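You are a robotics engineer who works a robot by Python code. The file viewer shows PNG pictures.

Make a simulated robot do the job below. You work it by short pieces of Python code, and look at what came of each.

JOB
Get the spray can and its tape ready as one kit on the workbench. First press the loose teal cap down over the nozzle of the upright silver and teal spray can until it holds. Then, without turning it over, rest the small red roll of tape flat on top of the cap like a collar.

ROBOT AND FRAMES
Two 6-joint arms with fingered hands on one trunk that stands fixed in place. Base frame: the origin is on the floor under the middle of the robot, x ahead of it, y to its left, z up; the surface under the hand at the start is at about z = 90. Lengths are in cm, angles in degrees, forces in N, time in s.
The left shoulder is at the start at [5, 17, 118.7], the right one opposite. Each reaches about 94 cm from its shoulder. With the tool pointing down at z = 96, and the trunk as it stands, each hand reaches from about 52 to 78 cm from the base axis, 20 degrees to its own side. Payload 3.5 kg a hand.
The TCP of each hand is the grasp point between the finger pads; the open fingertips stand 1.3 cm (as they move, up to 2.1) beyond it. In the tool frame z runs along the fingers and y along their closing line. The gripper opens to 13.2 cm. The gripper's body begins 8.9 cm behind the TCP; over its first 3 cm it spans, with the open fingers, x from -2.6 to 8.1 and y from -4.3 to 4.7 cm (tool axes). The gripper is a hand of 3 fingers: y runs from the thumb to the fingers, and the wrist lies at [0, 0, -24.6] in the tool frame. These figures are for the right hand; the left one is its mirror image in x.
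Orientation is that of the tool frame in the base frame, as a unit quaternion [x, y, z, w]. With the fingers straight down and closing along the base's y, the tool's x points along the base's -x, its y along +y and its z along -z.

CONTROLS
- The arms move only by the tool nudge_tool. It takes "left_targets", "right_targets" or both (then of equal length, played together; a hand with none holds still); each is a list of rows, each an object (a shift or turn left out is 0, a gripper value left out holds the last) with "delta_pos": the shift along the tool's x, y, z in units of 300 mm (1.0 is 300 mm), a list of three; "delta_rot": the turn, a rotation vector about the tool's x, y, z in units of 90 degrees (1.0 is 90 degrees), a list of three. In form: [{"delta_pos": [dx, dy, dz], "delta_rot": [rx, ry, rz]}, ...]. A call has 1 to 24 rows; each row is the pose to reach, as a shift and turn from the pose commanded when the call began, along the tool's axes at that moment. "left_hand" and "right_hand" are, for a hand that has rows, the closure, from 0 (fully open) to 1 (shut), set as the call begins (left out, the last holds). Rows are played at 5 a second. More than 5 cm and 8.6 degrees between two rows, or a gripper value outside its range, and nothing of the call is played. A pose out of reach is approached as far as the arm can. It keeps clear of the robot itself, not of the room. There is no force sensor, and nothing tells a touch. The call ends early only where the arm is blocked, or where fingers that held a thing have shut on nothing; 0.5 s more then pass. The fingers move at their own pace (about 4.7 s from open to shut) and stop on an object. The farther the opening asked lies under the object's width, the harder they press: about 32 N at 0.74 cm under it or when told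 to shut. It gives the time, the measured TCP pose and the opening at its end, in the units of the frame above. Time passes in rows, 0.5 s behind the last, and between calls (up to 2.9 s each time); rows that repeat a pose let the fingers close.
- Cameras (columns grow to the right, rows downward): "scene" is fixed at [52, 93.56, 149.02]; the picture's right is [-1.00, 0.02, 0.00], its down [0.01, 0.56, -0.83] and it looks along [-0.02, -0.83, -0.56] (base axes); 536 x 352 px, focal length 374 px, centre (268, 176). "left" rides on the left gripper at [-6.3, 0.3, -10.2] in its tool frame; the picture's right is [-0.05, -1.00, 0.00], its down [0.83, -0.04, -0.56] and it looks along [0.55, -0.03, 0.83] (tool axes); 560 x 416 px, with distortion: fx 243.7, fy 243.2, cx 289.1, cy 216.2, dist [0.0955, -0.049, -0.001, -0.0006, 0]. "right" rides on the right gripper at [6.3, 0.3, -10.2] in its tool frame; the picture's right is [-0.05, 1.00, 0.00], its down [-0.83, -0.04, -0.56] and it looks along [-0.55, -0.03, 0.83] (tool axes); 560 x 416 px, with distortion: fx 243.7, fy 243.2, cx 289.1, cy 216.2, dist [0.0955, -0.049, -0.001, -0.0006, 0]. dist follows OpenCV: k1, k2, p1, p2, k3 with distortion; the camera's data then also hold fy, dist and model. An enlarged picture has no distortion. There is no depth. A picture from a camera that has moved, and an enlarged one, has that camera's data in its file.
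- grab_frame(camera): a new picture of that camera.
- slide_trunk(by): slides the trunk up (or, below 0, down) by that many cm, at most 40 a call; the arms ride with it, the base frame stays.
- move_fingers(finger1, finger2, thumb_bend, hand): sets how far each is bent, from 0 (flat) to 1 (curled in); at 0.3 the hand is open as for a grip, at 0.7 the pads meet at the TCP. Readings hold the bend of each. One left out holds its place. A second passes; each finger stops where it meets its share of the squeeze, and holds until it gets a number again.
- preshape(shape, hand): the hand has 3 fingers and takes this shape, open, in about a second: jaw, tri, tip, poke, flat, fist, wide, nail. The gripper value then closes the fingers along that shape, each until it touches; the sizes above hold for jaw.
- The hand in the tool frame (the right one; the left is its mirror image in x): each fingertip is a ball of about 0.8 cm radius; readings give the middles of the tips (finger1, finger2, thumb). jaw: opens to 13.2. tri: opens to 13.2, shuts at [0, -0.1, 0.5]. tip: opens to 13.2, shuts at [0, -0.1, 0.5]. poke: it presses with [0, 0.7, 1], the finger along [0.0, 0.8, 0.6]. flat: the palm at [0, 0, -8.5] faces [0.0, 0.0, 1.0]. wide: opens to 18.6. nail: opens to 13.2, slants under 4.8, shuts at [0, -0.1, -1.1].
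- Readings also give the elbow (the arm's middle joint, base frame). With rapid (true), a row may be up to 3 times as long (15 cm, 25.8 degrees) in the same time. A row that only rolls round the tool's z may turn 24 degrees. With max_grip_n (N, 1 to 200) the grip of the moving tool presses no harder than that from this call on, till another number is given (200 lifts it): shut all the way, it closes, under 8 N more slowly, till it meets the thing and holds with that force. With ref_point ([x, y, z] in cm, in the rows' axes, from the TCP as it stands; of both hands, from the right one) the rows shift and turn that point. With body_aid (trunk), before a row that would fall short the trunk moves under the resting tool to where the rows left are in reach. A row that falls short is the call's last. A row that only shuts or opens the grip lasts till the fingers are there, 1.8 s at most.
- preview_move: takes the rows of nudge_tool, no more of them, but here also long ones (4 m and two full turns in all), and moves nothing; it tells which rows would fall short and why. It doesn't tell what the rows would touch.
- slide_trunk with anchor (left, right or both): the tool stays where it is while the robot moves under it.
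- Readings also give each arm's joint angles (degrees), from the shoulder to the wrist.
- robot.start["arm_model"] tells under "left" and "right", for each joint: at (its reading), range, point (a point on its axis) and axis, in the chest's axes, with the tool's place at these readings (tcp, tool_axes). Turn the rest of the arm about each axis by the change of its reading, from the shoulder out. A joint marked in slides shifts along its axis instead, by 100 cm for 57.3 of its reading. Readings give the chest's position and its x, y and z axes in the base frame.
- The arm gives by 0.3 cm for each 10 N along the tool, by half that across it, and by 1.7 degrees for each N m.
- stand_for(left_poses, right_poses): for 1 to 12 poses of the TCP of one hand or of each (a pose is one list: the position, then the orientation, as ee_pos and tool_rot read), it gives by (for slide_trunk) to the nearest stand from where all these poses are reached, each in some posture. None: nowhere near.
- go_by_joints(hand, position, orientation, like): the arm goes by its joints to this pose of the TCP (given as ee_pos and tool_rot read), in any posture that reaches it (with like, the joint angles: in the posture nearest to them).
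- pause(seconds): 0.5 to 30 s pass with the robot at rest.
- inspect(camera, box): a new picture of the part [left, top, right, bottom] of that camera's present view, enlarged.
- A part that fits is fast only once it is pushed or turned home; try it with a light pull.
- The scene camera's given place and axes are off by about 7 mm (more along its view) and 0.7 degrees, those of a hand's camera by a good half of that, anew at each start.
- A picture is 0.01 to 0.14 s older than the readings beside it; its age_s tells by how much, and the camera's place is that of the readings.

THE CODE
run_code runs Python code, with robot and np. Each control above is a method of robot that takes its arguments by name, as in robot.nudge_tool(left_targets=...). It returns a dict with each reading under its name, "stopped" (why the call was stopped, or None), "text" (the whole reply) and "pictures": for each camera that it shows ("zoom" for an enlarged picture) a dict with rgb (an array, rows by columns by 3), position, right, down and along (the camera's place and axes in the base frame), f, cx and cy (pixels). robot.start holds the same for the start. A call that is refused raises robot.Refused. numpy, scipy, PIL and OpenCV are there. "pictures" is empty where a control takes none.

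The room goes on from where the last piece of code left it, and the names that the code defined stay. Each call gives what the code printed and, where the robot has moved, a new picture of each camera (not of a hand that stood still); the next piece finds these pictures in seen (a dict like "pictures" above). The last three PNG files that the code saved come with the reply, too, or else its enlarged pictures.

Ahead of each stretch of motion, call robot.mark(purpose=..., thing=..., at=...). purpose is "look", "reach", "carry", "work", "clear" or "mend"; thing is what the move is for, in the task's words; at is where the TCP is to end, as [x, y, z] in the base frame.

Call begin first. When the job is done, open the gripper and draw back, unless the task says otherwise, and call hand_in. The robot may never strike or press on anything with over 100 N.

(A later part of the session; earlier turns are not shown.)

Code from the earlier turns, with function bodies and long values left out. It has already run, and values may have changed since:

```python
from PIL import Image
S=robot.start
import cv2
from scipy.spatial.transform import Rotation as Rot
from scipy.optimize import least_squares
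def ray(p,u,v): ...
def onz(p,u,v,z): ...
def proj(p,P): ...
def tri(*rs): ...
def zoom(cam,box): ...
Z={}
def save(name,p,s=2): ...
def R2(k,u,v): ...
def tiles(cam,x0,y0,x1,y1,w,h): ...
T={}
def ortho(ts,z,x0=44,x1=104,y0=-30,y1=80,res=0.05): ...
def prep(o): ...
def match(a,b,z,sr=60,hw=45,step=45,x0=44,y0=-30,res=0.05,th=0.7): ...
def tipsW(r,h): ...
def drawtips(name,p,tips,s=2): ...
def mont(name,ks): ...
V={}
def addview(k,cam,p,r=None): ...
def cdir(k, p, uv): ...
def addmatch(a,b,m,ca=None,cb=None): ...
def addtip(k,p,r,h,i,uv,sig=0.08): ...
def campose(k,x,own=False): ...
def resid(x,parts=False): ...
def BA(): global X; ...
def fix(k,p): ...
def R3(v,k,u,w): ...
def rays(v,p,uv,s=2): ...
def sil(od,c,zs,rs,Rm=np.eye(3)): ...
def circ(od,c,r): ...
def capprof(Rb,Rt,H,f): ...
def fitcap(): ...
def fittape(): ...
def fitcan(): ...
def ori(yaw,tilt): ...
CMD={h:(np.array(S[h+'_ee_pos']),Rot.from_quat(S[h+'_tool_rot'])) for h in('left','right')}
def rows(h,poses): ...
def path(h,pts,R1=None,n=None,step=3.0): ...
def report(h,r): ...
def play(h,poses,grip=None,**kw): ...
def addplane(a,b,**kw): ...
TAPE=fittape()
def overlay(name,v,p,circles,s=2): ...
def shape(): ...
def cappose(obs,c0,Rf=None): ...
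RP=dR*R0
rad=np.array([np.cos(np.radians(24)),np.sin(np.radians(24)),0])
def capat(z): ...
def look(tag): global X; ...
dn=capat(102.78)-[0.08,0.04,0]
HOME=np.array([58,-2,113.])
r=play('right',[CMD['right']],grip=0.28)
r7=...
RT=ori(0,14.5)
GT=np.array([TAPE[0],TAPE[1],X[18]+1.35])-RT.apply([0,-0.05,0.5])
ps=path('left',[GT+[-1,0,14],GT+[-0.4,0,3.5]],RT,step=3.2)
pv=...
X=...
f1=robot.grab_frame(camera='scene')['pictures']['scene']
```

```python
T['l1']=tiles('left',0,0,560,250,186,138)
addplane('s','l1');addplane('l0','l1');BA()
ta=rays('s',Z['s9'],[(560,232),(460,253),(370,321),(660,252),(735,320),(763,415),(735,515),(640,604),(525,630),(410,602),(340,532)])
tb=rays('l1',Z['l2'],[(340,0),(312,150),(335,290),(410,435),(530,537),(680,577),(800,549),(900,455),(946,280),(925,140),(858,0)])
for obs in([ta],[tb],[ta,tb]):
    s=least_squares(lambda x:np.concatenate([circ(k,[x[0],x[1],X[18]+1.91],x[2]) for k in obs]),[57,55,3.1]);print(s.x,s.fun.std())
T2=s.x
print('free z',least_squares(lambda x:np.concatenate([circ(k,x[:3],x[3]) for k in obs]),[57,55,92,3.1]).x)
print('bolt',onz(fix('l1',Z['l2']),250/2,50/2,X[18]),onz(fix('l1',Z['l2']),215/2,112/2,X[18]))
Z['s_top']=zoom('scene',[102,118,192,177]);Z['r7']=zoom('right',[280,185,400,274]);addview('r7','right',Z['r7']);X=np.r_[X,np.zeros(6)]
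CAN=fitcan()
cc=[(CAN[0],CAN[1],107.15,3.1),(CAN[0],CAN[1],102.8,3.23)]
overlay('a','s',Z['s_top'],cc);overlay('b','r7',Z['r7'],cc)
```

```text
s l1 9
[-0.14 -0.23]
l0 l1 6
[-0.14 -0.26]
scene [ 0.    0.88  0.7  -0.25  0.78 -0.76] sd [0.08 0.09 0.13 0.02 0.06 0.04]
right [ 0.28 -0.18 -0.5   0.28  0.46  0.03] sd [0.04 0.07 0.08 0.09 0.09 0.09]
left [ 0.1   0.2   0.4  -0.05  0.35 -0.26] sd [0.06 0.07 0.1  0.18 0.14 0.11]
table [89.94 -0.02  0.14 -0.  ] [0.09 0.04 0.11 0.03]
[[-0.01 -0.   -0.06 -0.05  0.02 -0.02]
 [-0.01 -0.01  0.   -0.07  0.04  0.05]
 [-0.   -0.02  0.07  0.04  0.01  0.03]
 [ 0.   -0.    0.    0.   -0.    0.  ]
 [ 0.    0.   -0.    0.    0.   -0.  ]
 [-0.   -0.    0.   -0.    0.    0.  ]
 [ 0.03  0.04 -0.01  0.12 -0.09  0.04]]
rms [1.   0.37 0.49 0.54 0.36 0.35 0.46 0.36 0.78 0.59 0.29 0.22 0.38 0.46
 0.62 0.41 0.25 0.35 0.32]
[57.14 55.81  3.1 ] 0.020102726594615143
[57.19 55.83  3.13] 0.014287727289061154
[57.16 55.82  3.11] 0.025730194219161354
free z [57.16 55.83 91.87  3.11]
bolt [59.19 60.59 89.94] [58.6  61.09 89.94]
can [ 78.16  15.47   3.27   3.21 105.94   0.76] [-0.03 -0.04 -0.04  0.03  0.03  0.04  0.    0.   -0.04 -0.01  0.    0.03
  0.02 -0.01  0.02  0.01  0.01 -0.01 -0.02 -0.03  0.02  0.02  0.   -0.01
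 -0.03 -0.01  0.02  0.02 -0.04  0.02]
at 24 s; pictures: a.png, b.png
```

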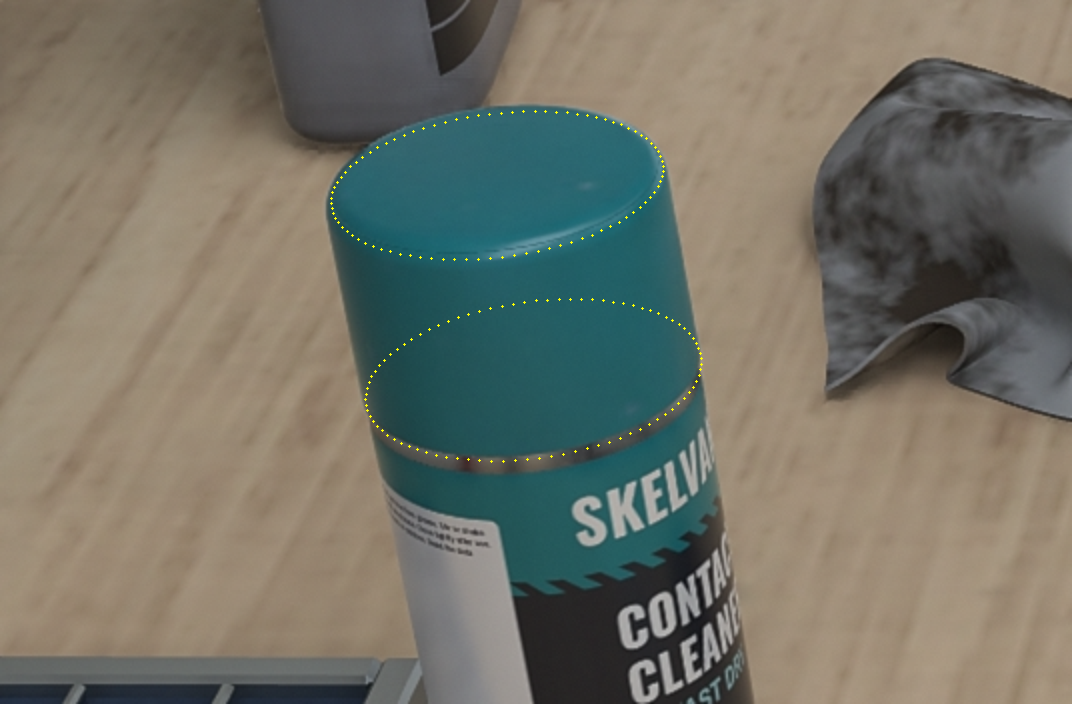

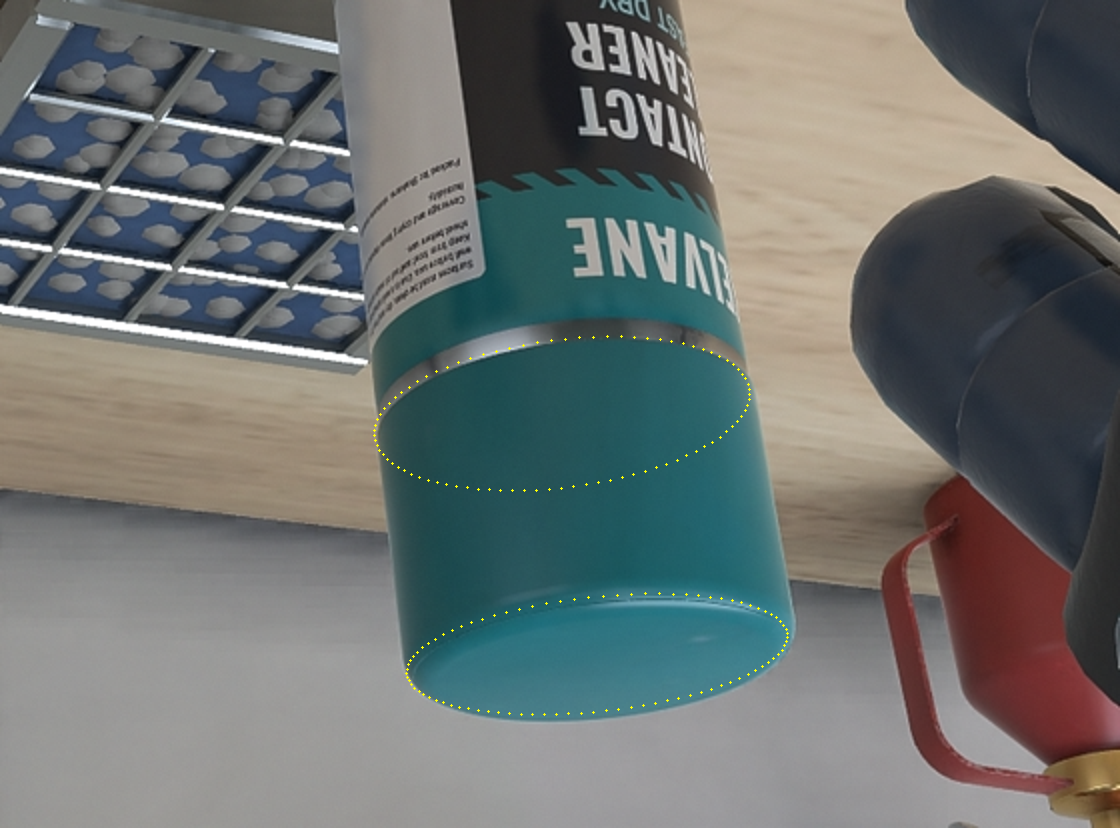

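```python
CMD['left']=(CMD['left'][0]+[0.02,0.01,0.16],Rot.from_rotvec([0.15,0.15,-0.1],degrees=True)*CMD['left'][1])
RT2=ori(25,14.5)
GT=np.array([T2[0],T2[1],X[18]+1.42])-RT2.apply([0,-0.05,0.5]);print(GT)
def findtape(tag,z):
    global X
    p=robot.grab_frame(camera='left')['pictures']['left'];addview(tag,'left',p);X=np.r_[X,np.zeros(6)]
    f=p['rgb'].astype(int);m=((f[...,0]>1.9*f[...,1])&(f[...,0]>90)).astype(np.uint8)
    c=max(cv2.findContours(m,cv2.RETR_EXTERNAL,cv2.CHAIN_APPROX_NONE)[0],key=cv2.contourArea)[::6,0]+0.5
    od=rays(tag,p,c,1);c0=onz(fix(tag,p),*c.mean(0),z)
    return least_squares(lambda x:circ(od,[x[0],x[1],z],x[2]),[c0[0],c0[1],3.1],loss='soft_l1',f_scale=.05).x
robot.mark(purpose='reach',thing='small red roll of tape',at=list(map(float,GT)))
r9=play('left',path('left',[GT+[-0.5,-0.5,4.3],GT+[0,0,2.4]],RT2,step=2.4))
t=findtape('l3',X[18]+1.91);print('tape',t)
if np.linalg.norm(t[:2]-T2[:2])<0.35:
    r10=play('left',path('left',[GT],n=4),grip=0.39)
    print(findtape('l4',X[18]+1.91))
    Z['s10']=zoom('scene',[170,273,290,352]);save('a',Z['s10'])
```

```text
[57.03 55.82 91.84]
left t 25.7 stopped None pos [56.93, 55.73, 94.4] err [-0.1  -0.09  0.16] rot err [-0.07  0.13  0.02] open 8.71 bend [0.44, 0.44, 0.44] tips [[-1.23, 5.05, 0.57], [1.13, 5.1, 0.6], [0.01, -5.33, 0.35]] j [37.9, 89.6, 0.0, 9.6, 3.3, -75.5, 76.6] [0.02, -0.04, 118.55]
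tape [57.69 55.97  2.58]
at 26 s; pictures: scene, left
```

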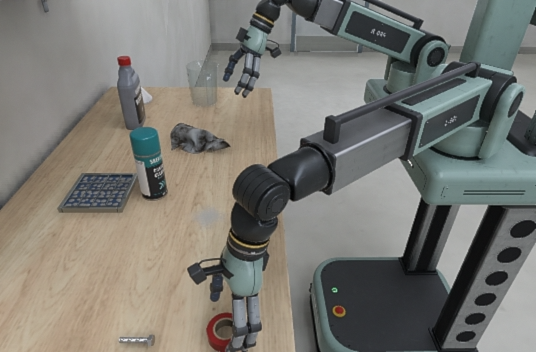

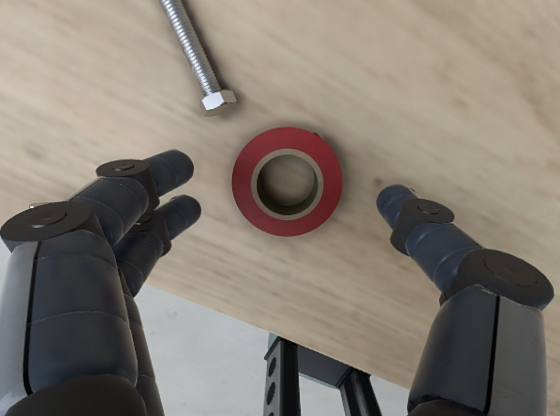

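```python
def findtape(tag,z):
    global X
    p=zoom('left',[170,90,410,268]);Z[tag]=p
    if tag not in V: X=np.r_[X,np.zeros(6)]
    addview(tag,'left',p)
    f=cv2.GaussianBlur(p['rgb'],(0,0),0.8).astype(int);m=((f[...,0]>1.5*f[...,1])&(f[...,0]>50)).astype(np.uint8)
    c=max(cv2.findContours(m,cv2.RETR_EXTERNAL,cv2.CHAIN_APPROX_NONE)[0],key=cv2.contourArea)[::6,0]+0.5
    od=rays(tag,p,c,1);c0=onz(fix(tag,p),*c.mean(0),z)
    return least_squares(lambda x:circ(od,[x[0],x[1],z],x[2]),[c0[0],c0[1],3.1],loss='soft_l1',f_scale=.05).x
t=findtape('l3',X[18]+1.91);print('tape',t)
if np.linalg.norm(t[:2]-T2[:2])<0.3:
    CMD['left']=(CMD['left'][0]+[-0.04,-0.04,0.06],CMD['left'][1])
    r10=play('left',path('left',[GT],n=4),grip=0.39)
    print(findtape('l4',X[18]+1.91))
    Z['s10']=zoom('scene',[170,273,290,352]);save('a',Z['s10'])
```

```text
tape [57.25 55.81  3.1 ]
left t 26.9 stopped None pos [57.14, 55.9, 91.99] err [0.11 0.08 0.15] rot err [ 0.21 -0.04 -0.07] open 7.96 bend [0.46, 0.46, 0.47] tips [[-1.13, 4.71, 0.54], [1.19, 4.71, 0.6], [-0.02, -4.99, 0.4]] j [37.9, 87.2, 0.0, 9.7, 3.3, -73.0, 76.4] [0.02, -0.04, 118.55]
[57.34 55.87  3.11]
at 27 s; pictures: scene, left, a.png
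```

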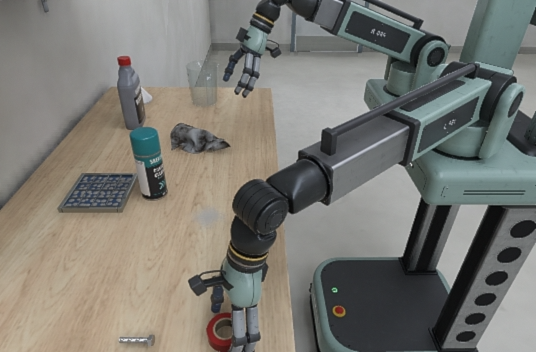

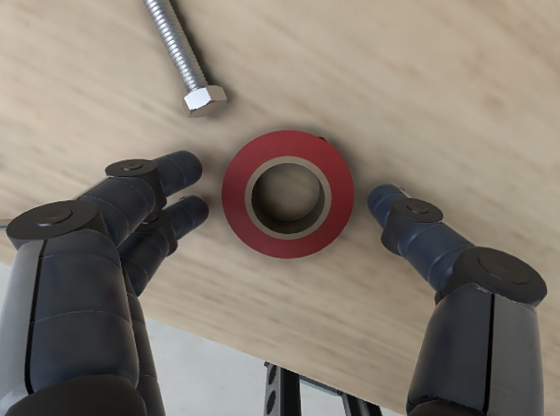

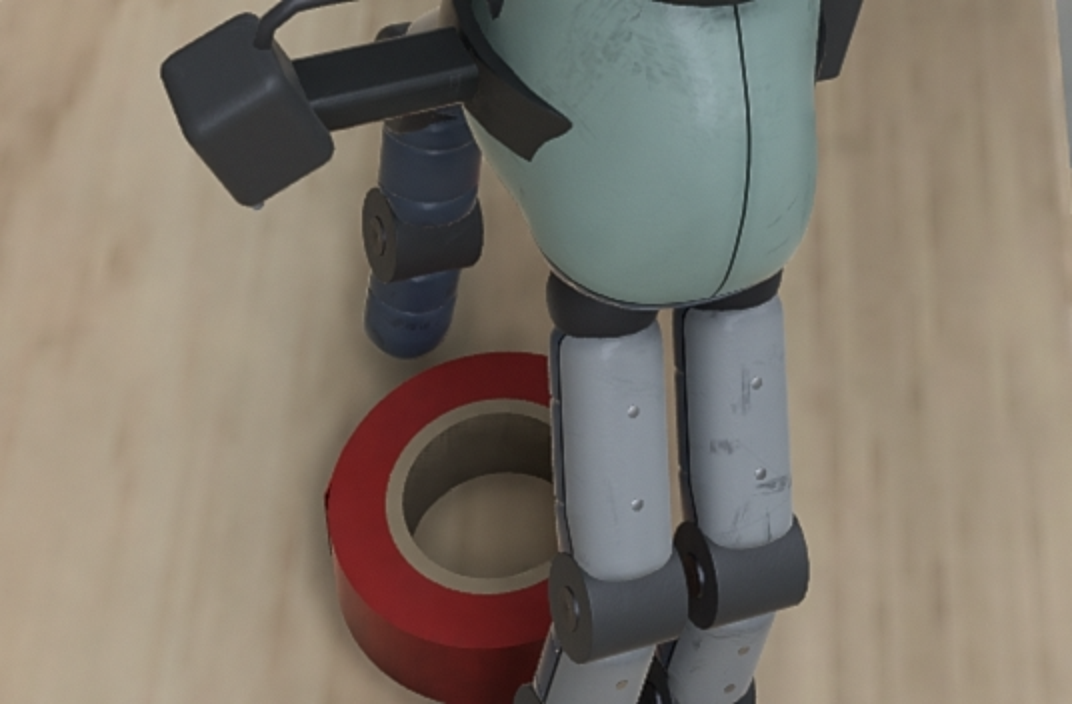

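```python
p=CMD['left'][0].copy()
r11=play('left',[(p+[0,0,-d],RT2) for d in(0.1,0.15,0.17,0.18)],grip=1.0,max_grip_n=14)
t11=findtape('l5',X[18]+1.91);print(t11)
Z['s11']=zoom('scene',[170,273,290,352]);save('a',Z['s11']);save('b',Z['l5'])
```

```text
left t 28.3 stopped None pos [57.09, 55.86, 91.79] err [0.06 0.04 0.13] rot err [ 0.2   0.08 -0.18] open 5.8 bend [0.52, 0.51, 0.53] tips [[-1.2, 3.81, 0.47], [1.24, 3.98, 0.48], [-0.06, -3.69, 0.4]] j [37.8, 87.1, 0.0, 9.7, 3.1, -72.9, 76.5] [-0.0, -0.05, 118.55]
[57.07 56.05  3.1 ]
at 28 s; pictures: scene, left, a.png, b.png
```

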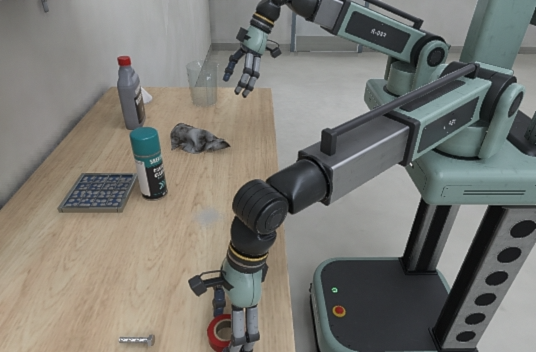

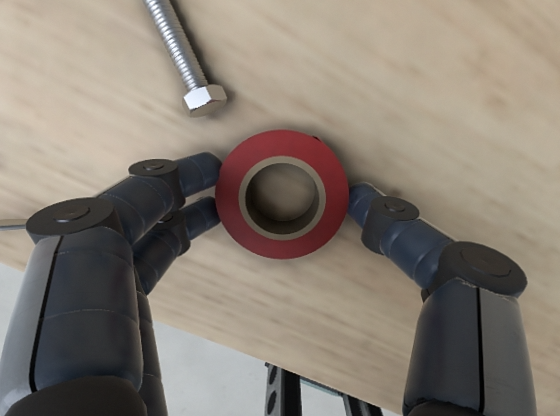

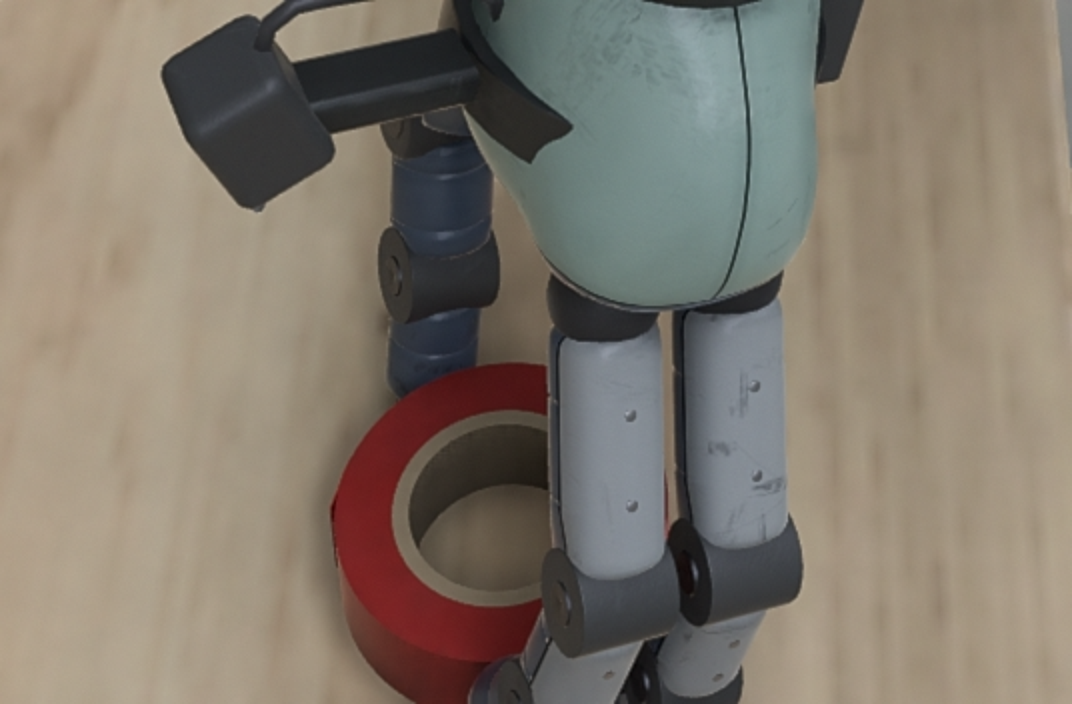

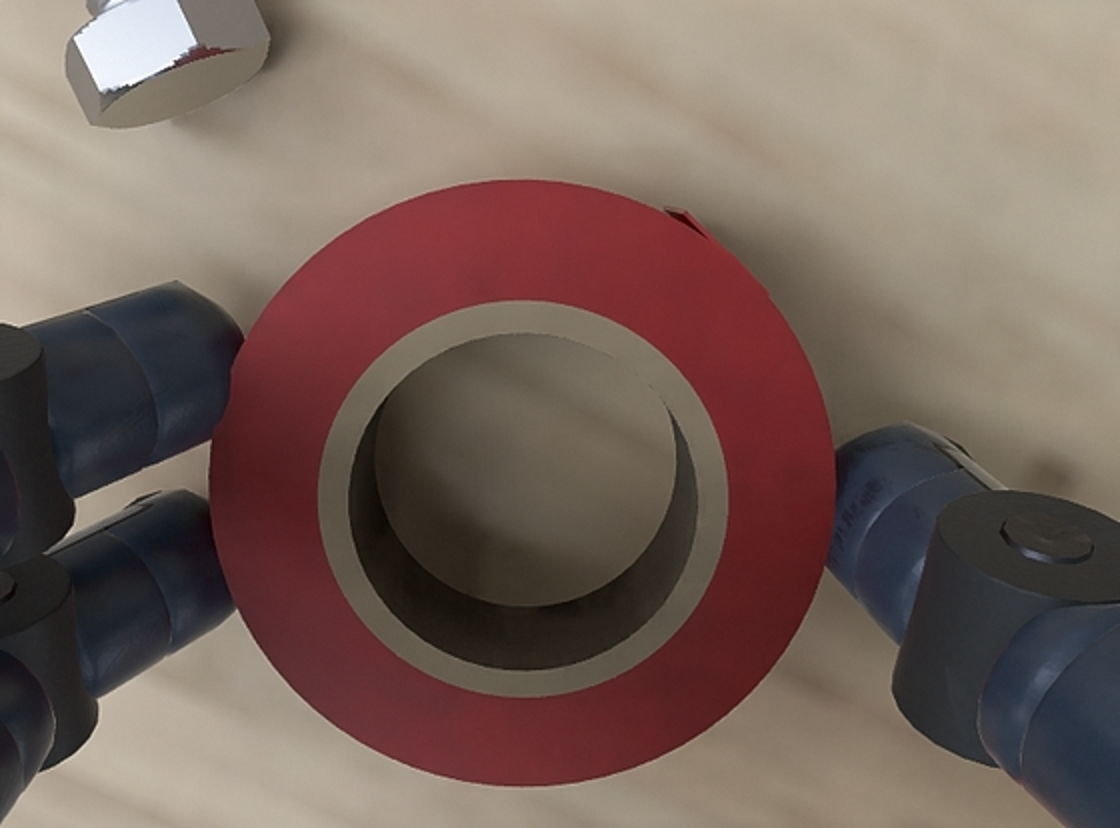

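```python
p,Rc=CMD['left'];tb0=np.array([57.03,56.02,X[18]])
offT=Rc.inv().apply(p-tb0)
def tapeat(z,R=RT): return np.array([78.18,15.48,z])+R.apply(offT)
H2=tapeat(108.4)
ps=path('left',[p+[0,0,20],np.array([71,32,115.5]),H2],RT,step=3.7)
for a,R in ps: print(a-R.apply(offT))
pv=robot.preview_move(left_targets=rows('left',ps))['text'];print(pv)
if pv.startswith('every row'):
    robot.mark(purpose='carry',thing='small red roll of tape',at=list(map(float,tapeat(107.3))))
    r12=play('left',ps)
    print(findtape('l6',108.4+1.91))
    Z['s12']=zoom('scene',[98,108,188,167]);Z['r12']=zoom('right',[290,205,400,287]);addview('r7','right',Z['r12'])
    save('a',Z['s12']);save('b',Z['r12']);save('c',Z['l6'])
```

```text
[57.05 56.   91.01]
[57.12 55.88 92.56]
[57.31 55.56 94.52]
[57.67 54.93 96.79]
[58.28 53.88 99.22]
[ 59.17  52.34 101.63]
[ 60.33  50.31 103.86]
[ 61.7   47.87 105.8 ]
[ 63.24  45.11 107.4 ]
[ 64.88  42.14 108.64]
[ 66.56  39.04 109.55]
[ 68.24  35.89 110.16]
[ 69.88  32.76 110.5 ]
[ 71.44  29.73 110.6 ]
[ 72.89  26.84 110.51]
[ 74.21  24.15 110.27]
[ 75.37  21.72 109.92]
[ 76.36  19.59 109.51]
[ 77.16  17.81 109.08]
[ 77.77  16.43 108.69]
[ 78.18  15.48 108.4 ]
every row is in reach
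left fingertips at the last pose, as now bent (base frame): [[79.4, 19.2, 110.0], [77.1, 19.4, 109.4], [78.2, 11.7, 109.8]]
left t 33.1 stopped None pos [78.15, 15.11, 110.25] err [ 0.06 -0.19  0.13] rot err [ 0.08 -0.43  0.24] open 5.4 bend [0.53, 0.53, 0.54] tips [[-1.21, 3.52, 0.55], [1.15, 3.66, 0.55], [0.0, -3.5, 0.42]] j [-1.6, 103.0, 0.0, 15.2, -0.5, -88.2, 91.8] [0.04, -0.09, 118.55]
[78.2  15.28  3.13]
at 33 s; pictures: scene, left, a.png, b.png, c.png
```

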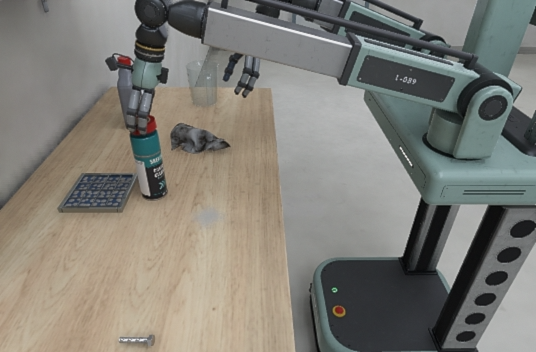

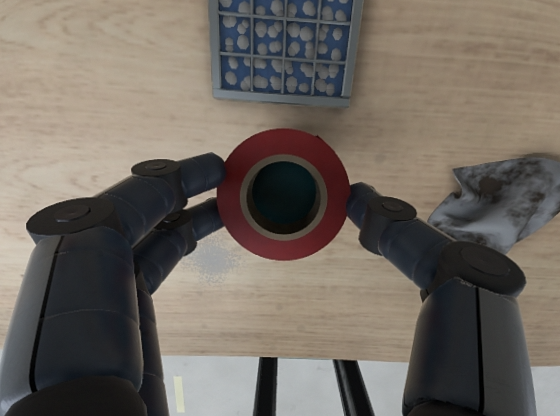

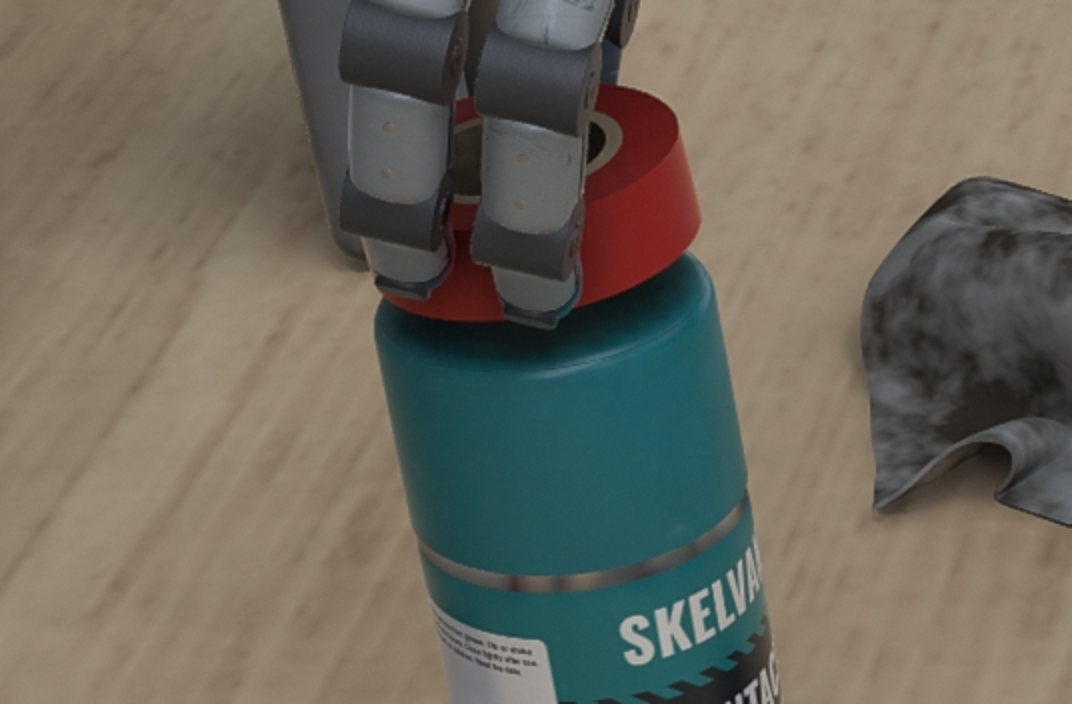

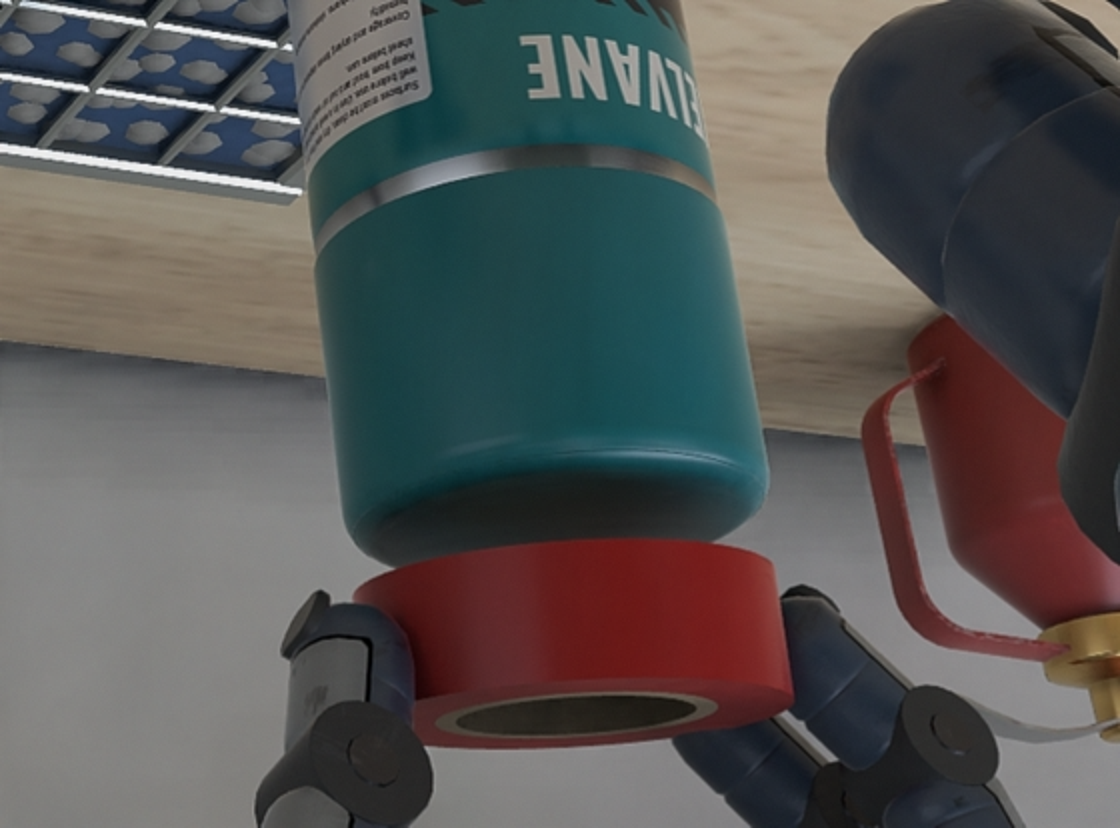

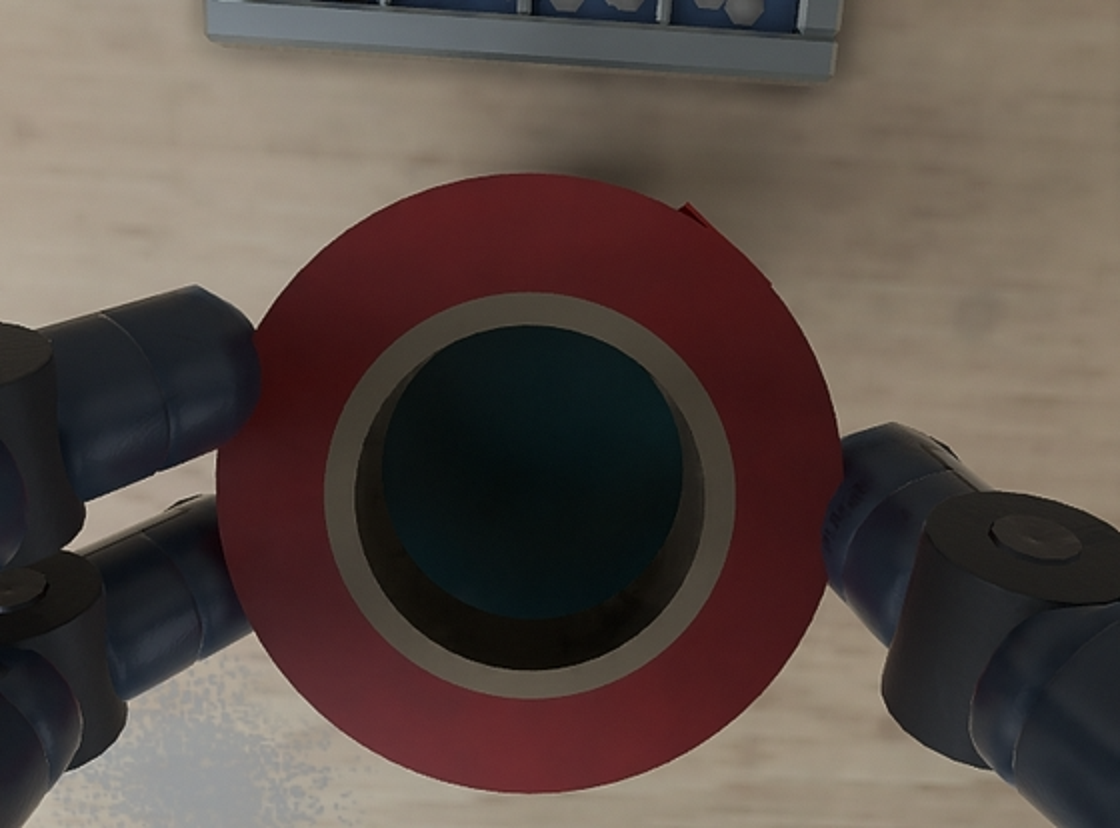

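```python
capr=[(315,265),(328,400),(344,520),(360,550),(718,208),(745,360),(768,480),(755,515),(590,167),(450,183),(370,215),(660,177)]
PC=cappose([rays('r7',Z['r12'],capr),rays('s',Z['s12'],[(374,328),(395,440),(417,538),(460,565),(550,576),(650,560),(720,523),(748,480),(732,380),(712,283),(698,260)])],[78.2,15.5,102.8])
rb=rays('r7',Z['r12'],[(356,590),(400,567),(500,548),(620,538),(700,541),(765,556)]);rt=rays('r7',Z['r12'],[(440,747),(520,749),(640,742),(740,726),(790,706),(620,678),(500,686)])
rs=rays('r7',Z['r12'],[(776,575),(785,640),(793,690),(353,600)])
sb=rays('s',Z['s12'],[(386,299),(420,315),(480,321),(600,300),(660,272),(695,240),(702,218)]);st=rays('s',Z['s12'],[(605,84),(645,92),(672,110),(679,130),(650,173),(600,199),(465,98),(465,230)])
zz=np.linspace(0,1.91,40)
def f(x):
    Rm=Rot.from_rotvec([x[3],x[4],0],degrees=True).as_matrix();c=x[:3];A=np.array
    return np.r_[sil(rb,c,A([0.]),A([3.1]),Rm),sil(rt,c,A([1.91]),A([3.1]),Rm),2*sil(rs,c,zz,zz*0+3.1,Rm),sil(sb,c,A([0.]),A([3.1]),Rm),sil(st,c,A([1.91]),A([3.1]),Rm)]
s=least_squares(f,[78.2,15.3,108.4,.1,.1]);PT=s.x;print('tape',PT,s.fun)
```

```text
cap pose [ 78.2   15.56 102.88   0.91  -0.69] sd [0.02 0.03 0.01 0.41 0.46] rms 0.038
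tape [ 78.06  15.32 108.32  -0.8    4.65] [-0.07 -0.04 -0.08  0.06  0.09  0.07 -0.04 -0.04 -0.04 -0.05 -0.    0.07
  0.06  0.08  0.07  0.09 -0.12  0.04 -0.01 -0.08 -0.12 -0.11 -0.1  -0.09
  0.05  0.01 -0.06 -0.09 -0.09 -0.15  0.2  -0.08]
at 33 s; pictures: none, as the robot has not moved
```

```python
p,Rc=CMD['left'];dR=Rot.from_rotvec([0.8,-4.2,0],degrees=True);RL=dR*Rc;offL=dR.apply(p-PT[:3])
def tapeat2(z): return np.array([78.18,15.53,z])+offL
robot.mark(purpose='carry',thing='small red roll of tape',at=list(map(float,tapeat2(107.25))))
r13=play('left',path('left',[tapeat2(107.65)],RL,n=3)+[(tapeat2(z),RL) for z in(107.42,107.25)])
Z['s13']=zoom('scene',[98,108,188,167]);Z['r13']=zoom('right',[290,205,400,287]);print(findtape('l7',107.3+1.91))
save('a',Z['s13']);save('b',Z['r13']);save('c',Z['l7'])
```

```text
left t 34.4 stopped None pos [78.19, 15.51, 109.25] err [0.11 0.03 0.2 ] rot err [-0.03  0.06  0.21] open 5.4 bend [0.53, 0.53, 0.54] tips [[-1.21, 3.52, 0.55], [1.15, 3.66, 0.55], [0.0, -3.5, 0.42]] j [-1.7, 102.1, 0.0, 14.2, -1.5, -83.5, 91.7] [0.03, -0.1, 118.55]
[78.23 15.58  3.13]
at 34 s; pictures: scene, left, a.png, b.png, c.png
```

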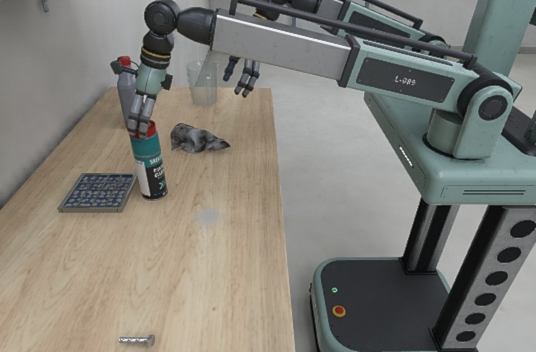

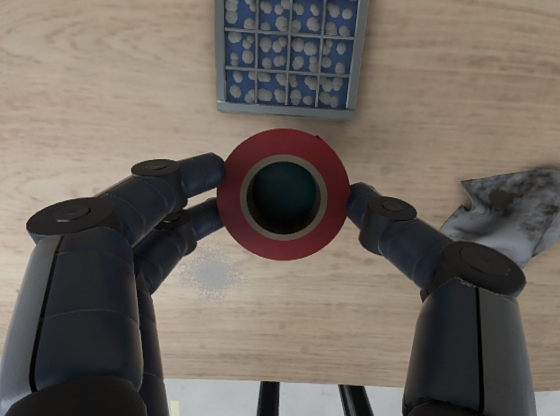

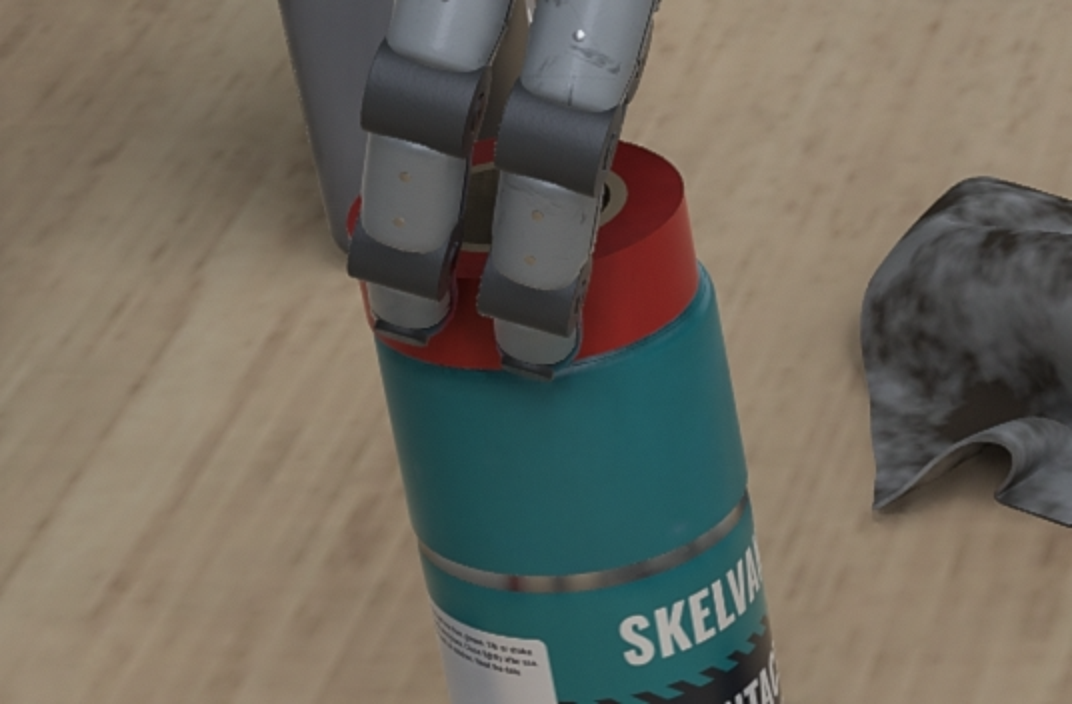

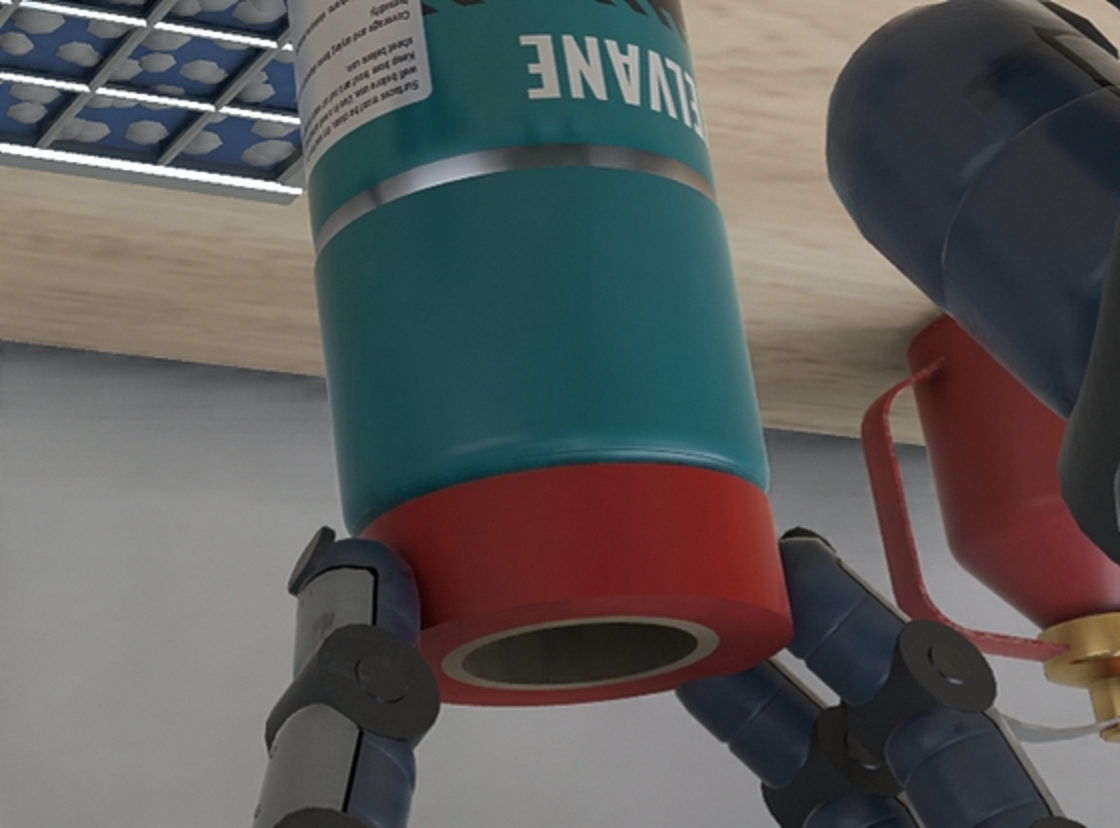

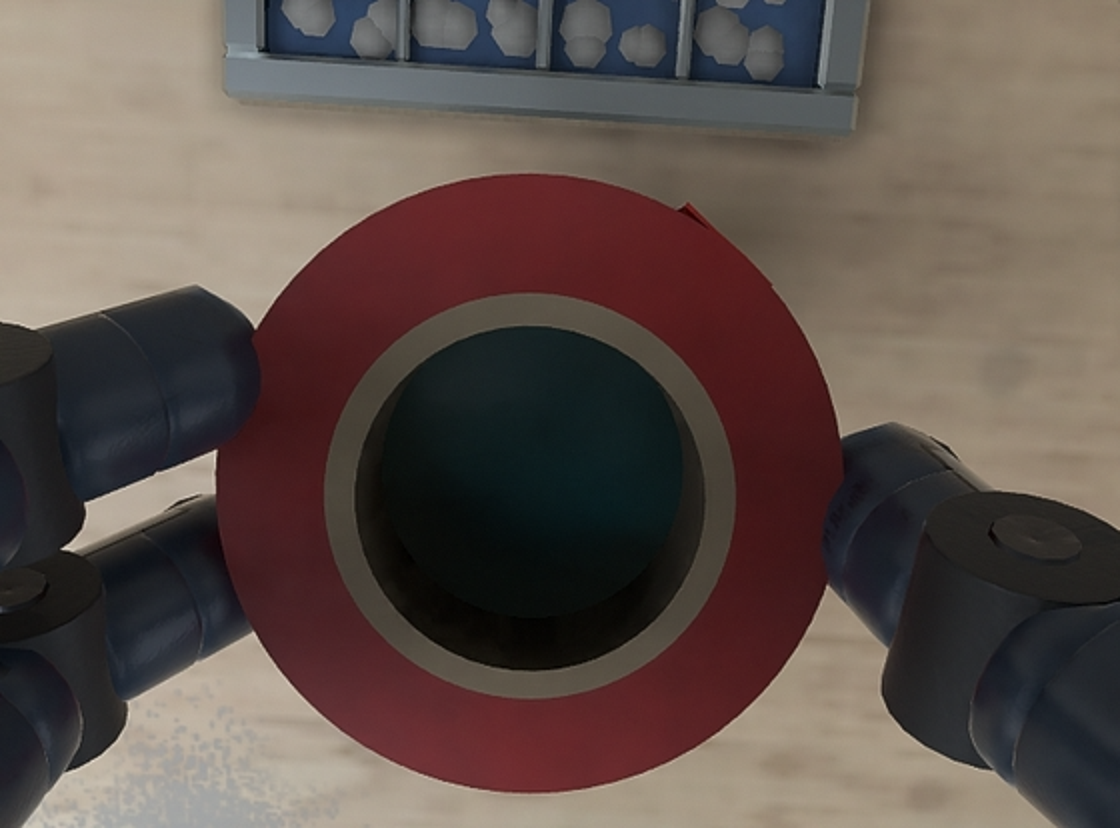

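```python
END=np.array([61,26,116.]);p=CMD['left'][0].copy();zt=RL.apply([0,0,1])
ps=path('left',[p-zt*6+[-1.5,0,0],p+[-10,0,7],END],step=3.5)
pv=robot.preview_move(left_targets=rows('left',ps))['text'];print(pv)
robot.mark(purpose='clear',thing='small red roll of tape',at=list(END))
r=play('left',[CMD['left']],grip=0.28)
if r['left_opening']>8.3 and pv.startswith('every row'):
    r14=play('left',ps)
Z['s14']=zoom('scene',[80,112,216,201]);Z['r14']=zoom('right',[290,205,400,287])
save('a',Z['s14']);save('b',Z['r14'])
f2=robot.grab_frame(camera='scene')['pictures']['scene']
Image.fromarray(np.hstack([S['pictures']['scene']['rgb'][:,:310],f2['rgb'][:,:310]])).resize((1240,704)).save('c.png')
```

```text
every row is in reach
left fingertips at the last pose, as now bent (base frame): [[62.3, 29.7, 116.0], [60.0, 29.7, 115.2], [61.1, 22.6, 115.6]]
left t 35.8 stopped None pos [78.2, 15.53, 109.22] err [0.12 0.05 0.17] rot err [-0.03  0.06  0.21] open 9.23 bend [0.41, 0.42, 0.42] tips [[-1.22, 5.5, 0.53], [1.16, 5.49, 0.47], [-0.07, -5.58, 0.34]] j [-1.7, 102.1, 0.0, 14.2, -1.4, -83.5, 91.7] [0.04, -0.1, 118.55]
left t 38.1 stopped None pos [60.97, 26.09, 116.24] err [-0.03  0.09  0.24] rot err [-0.03 -0.3   0.21] open 9.23 bend [0.41, 0.42, 0.42] tips [[-1.22, 5.5, 0.53], [1.16, 5.49, 0.47], [-0.07, -5.58, 0.34]] j [10.3, 113.2, 0.0, 6.3, 2.7, -94.4, 80.4] [0.01, -0.08, 118.55]
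at 38 s; pictures: scene, left, a.png, b.png, c.png
```

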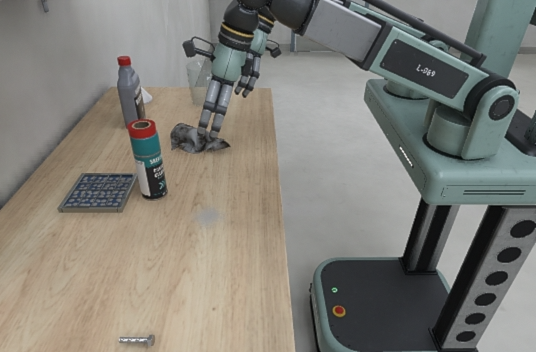

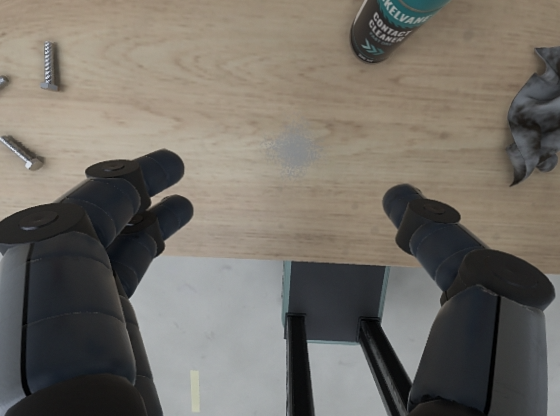

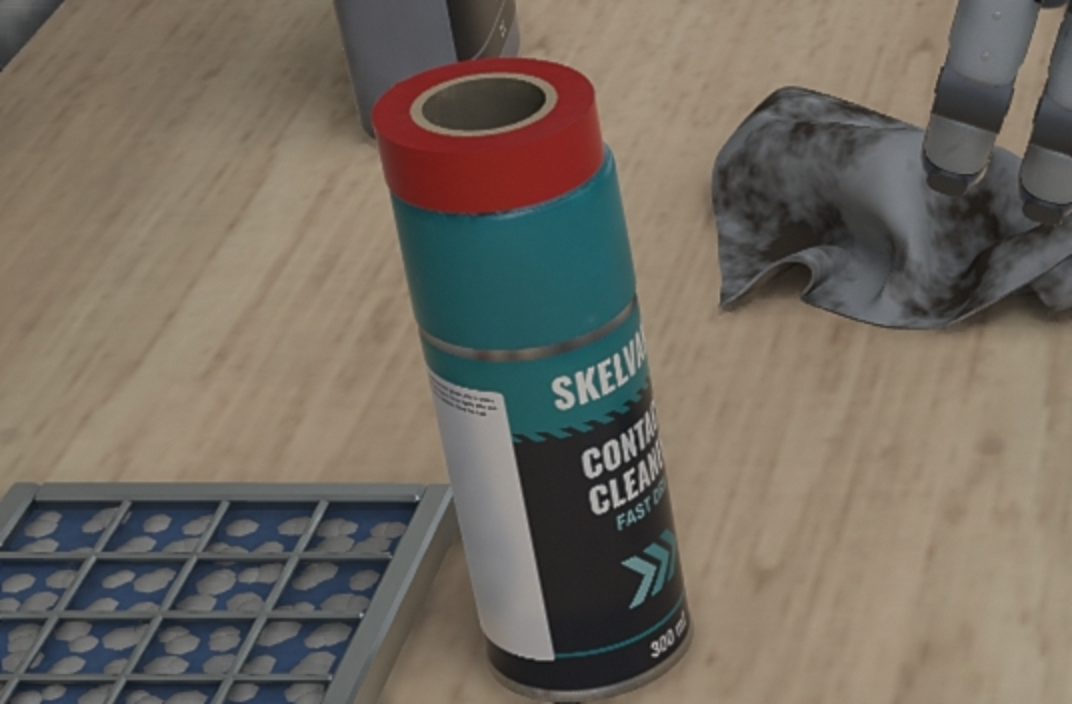

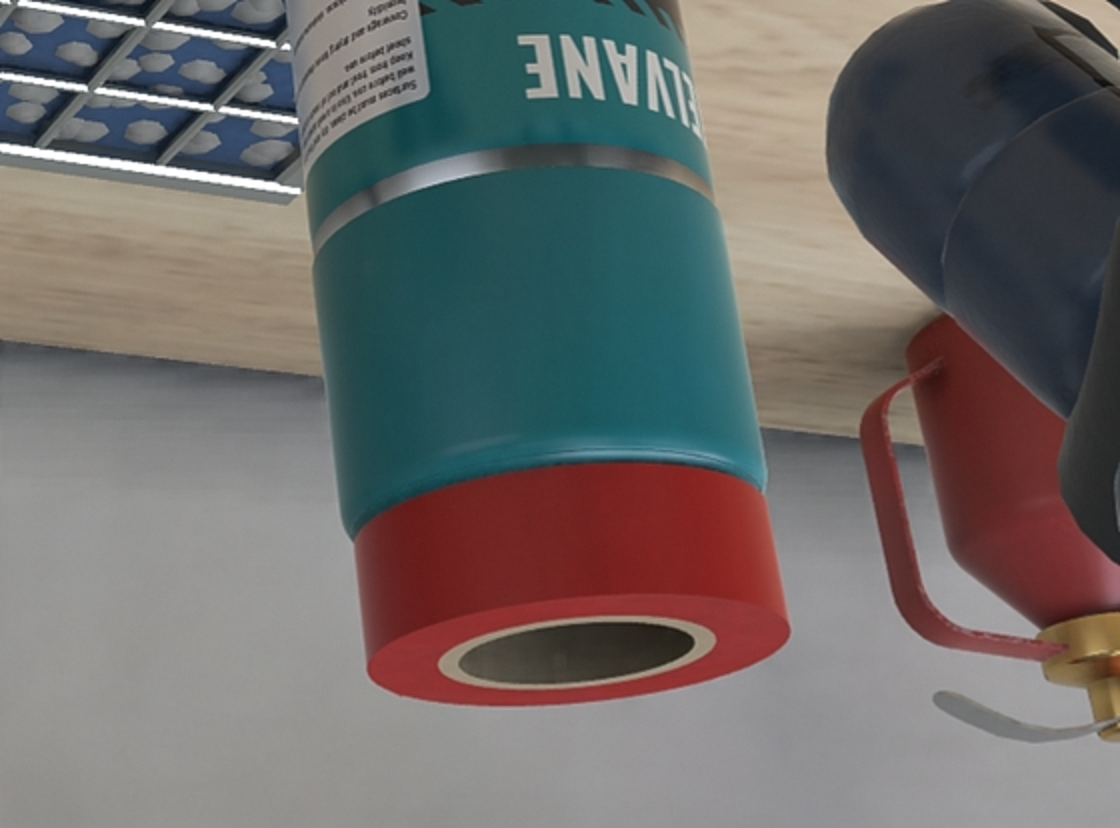

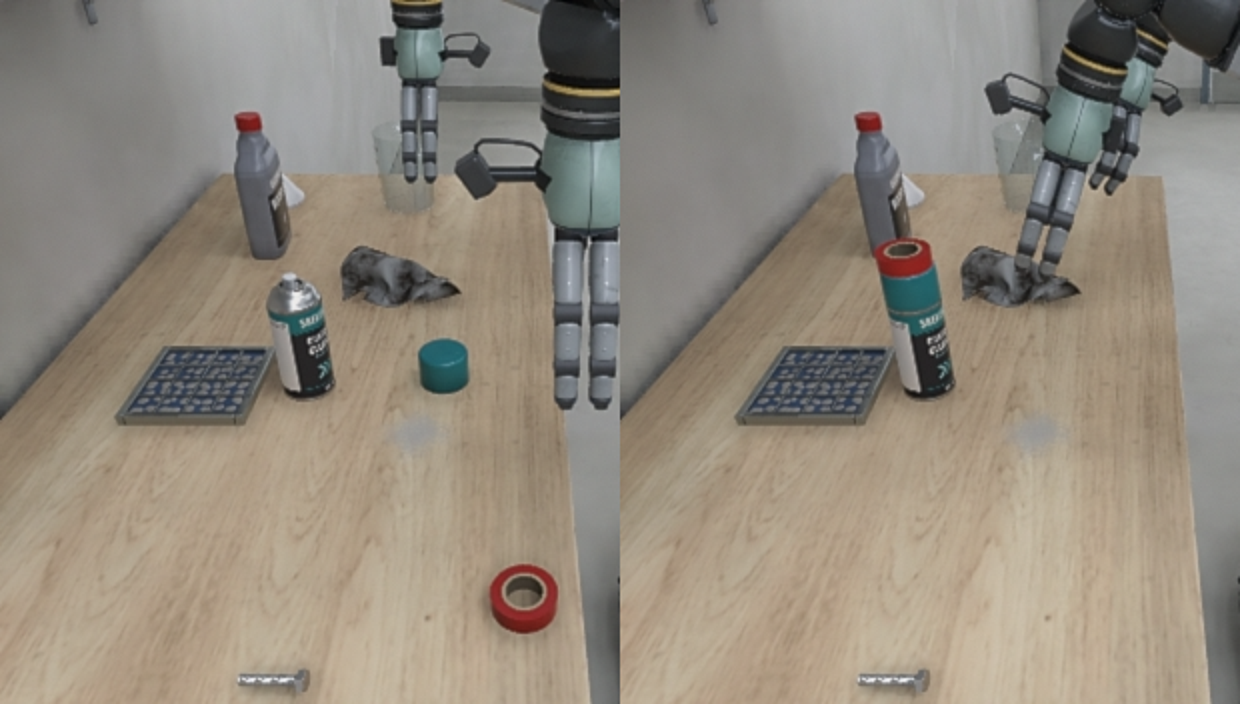

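Request:
hand_in()

```text
Handed in.
```

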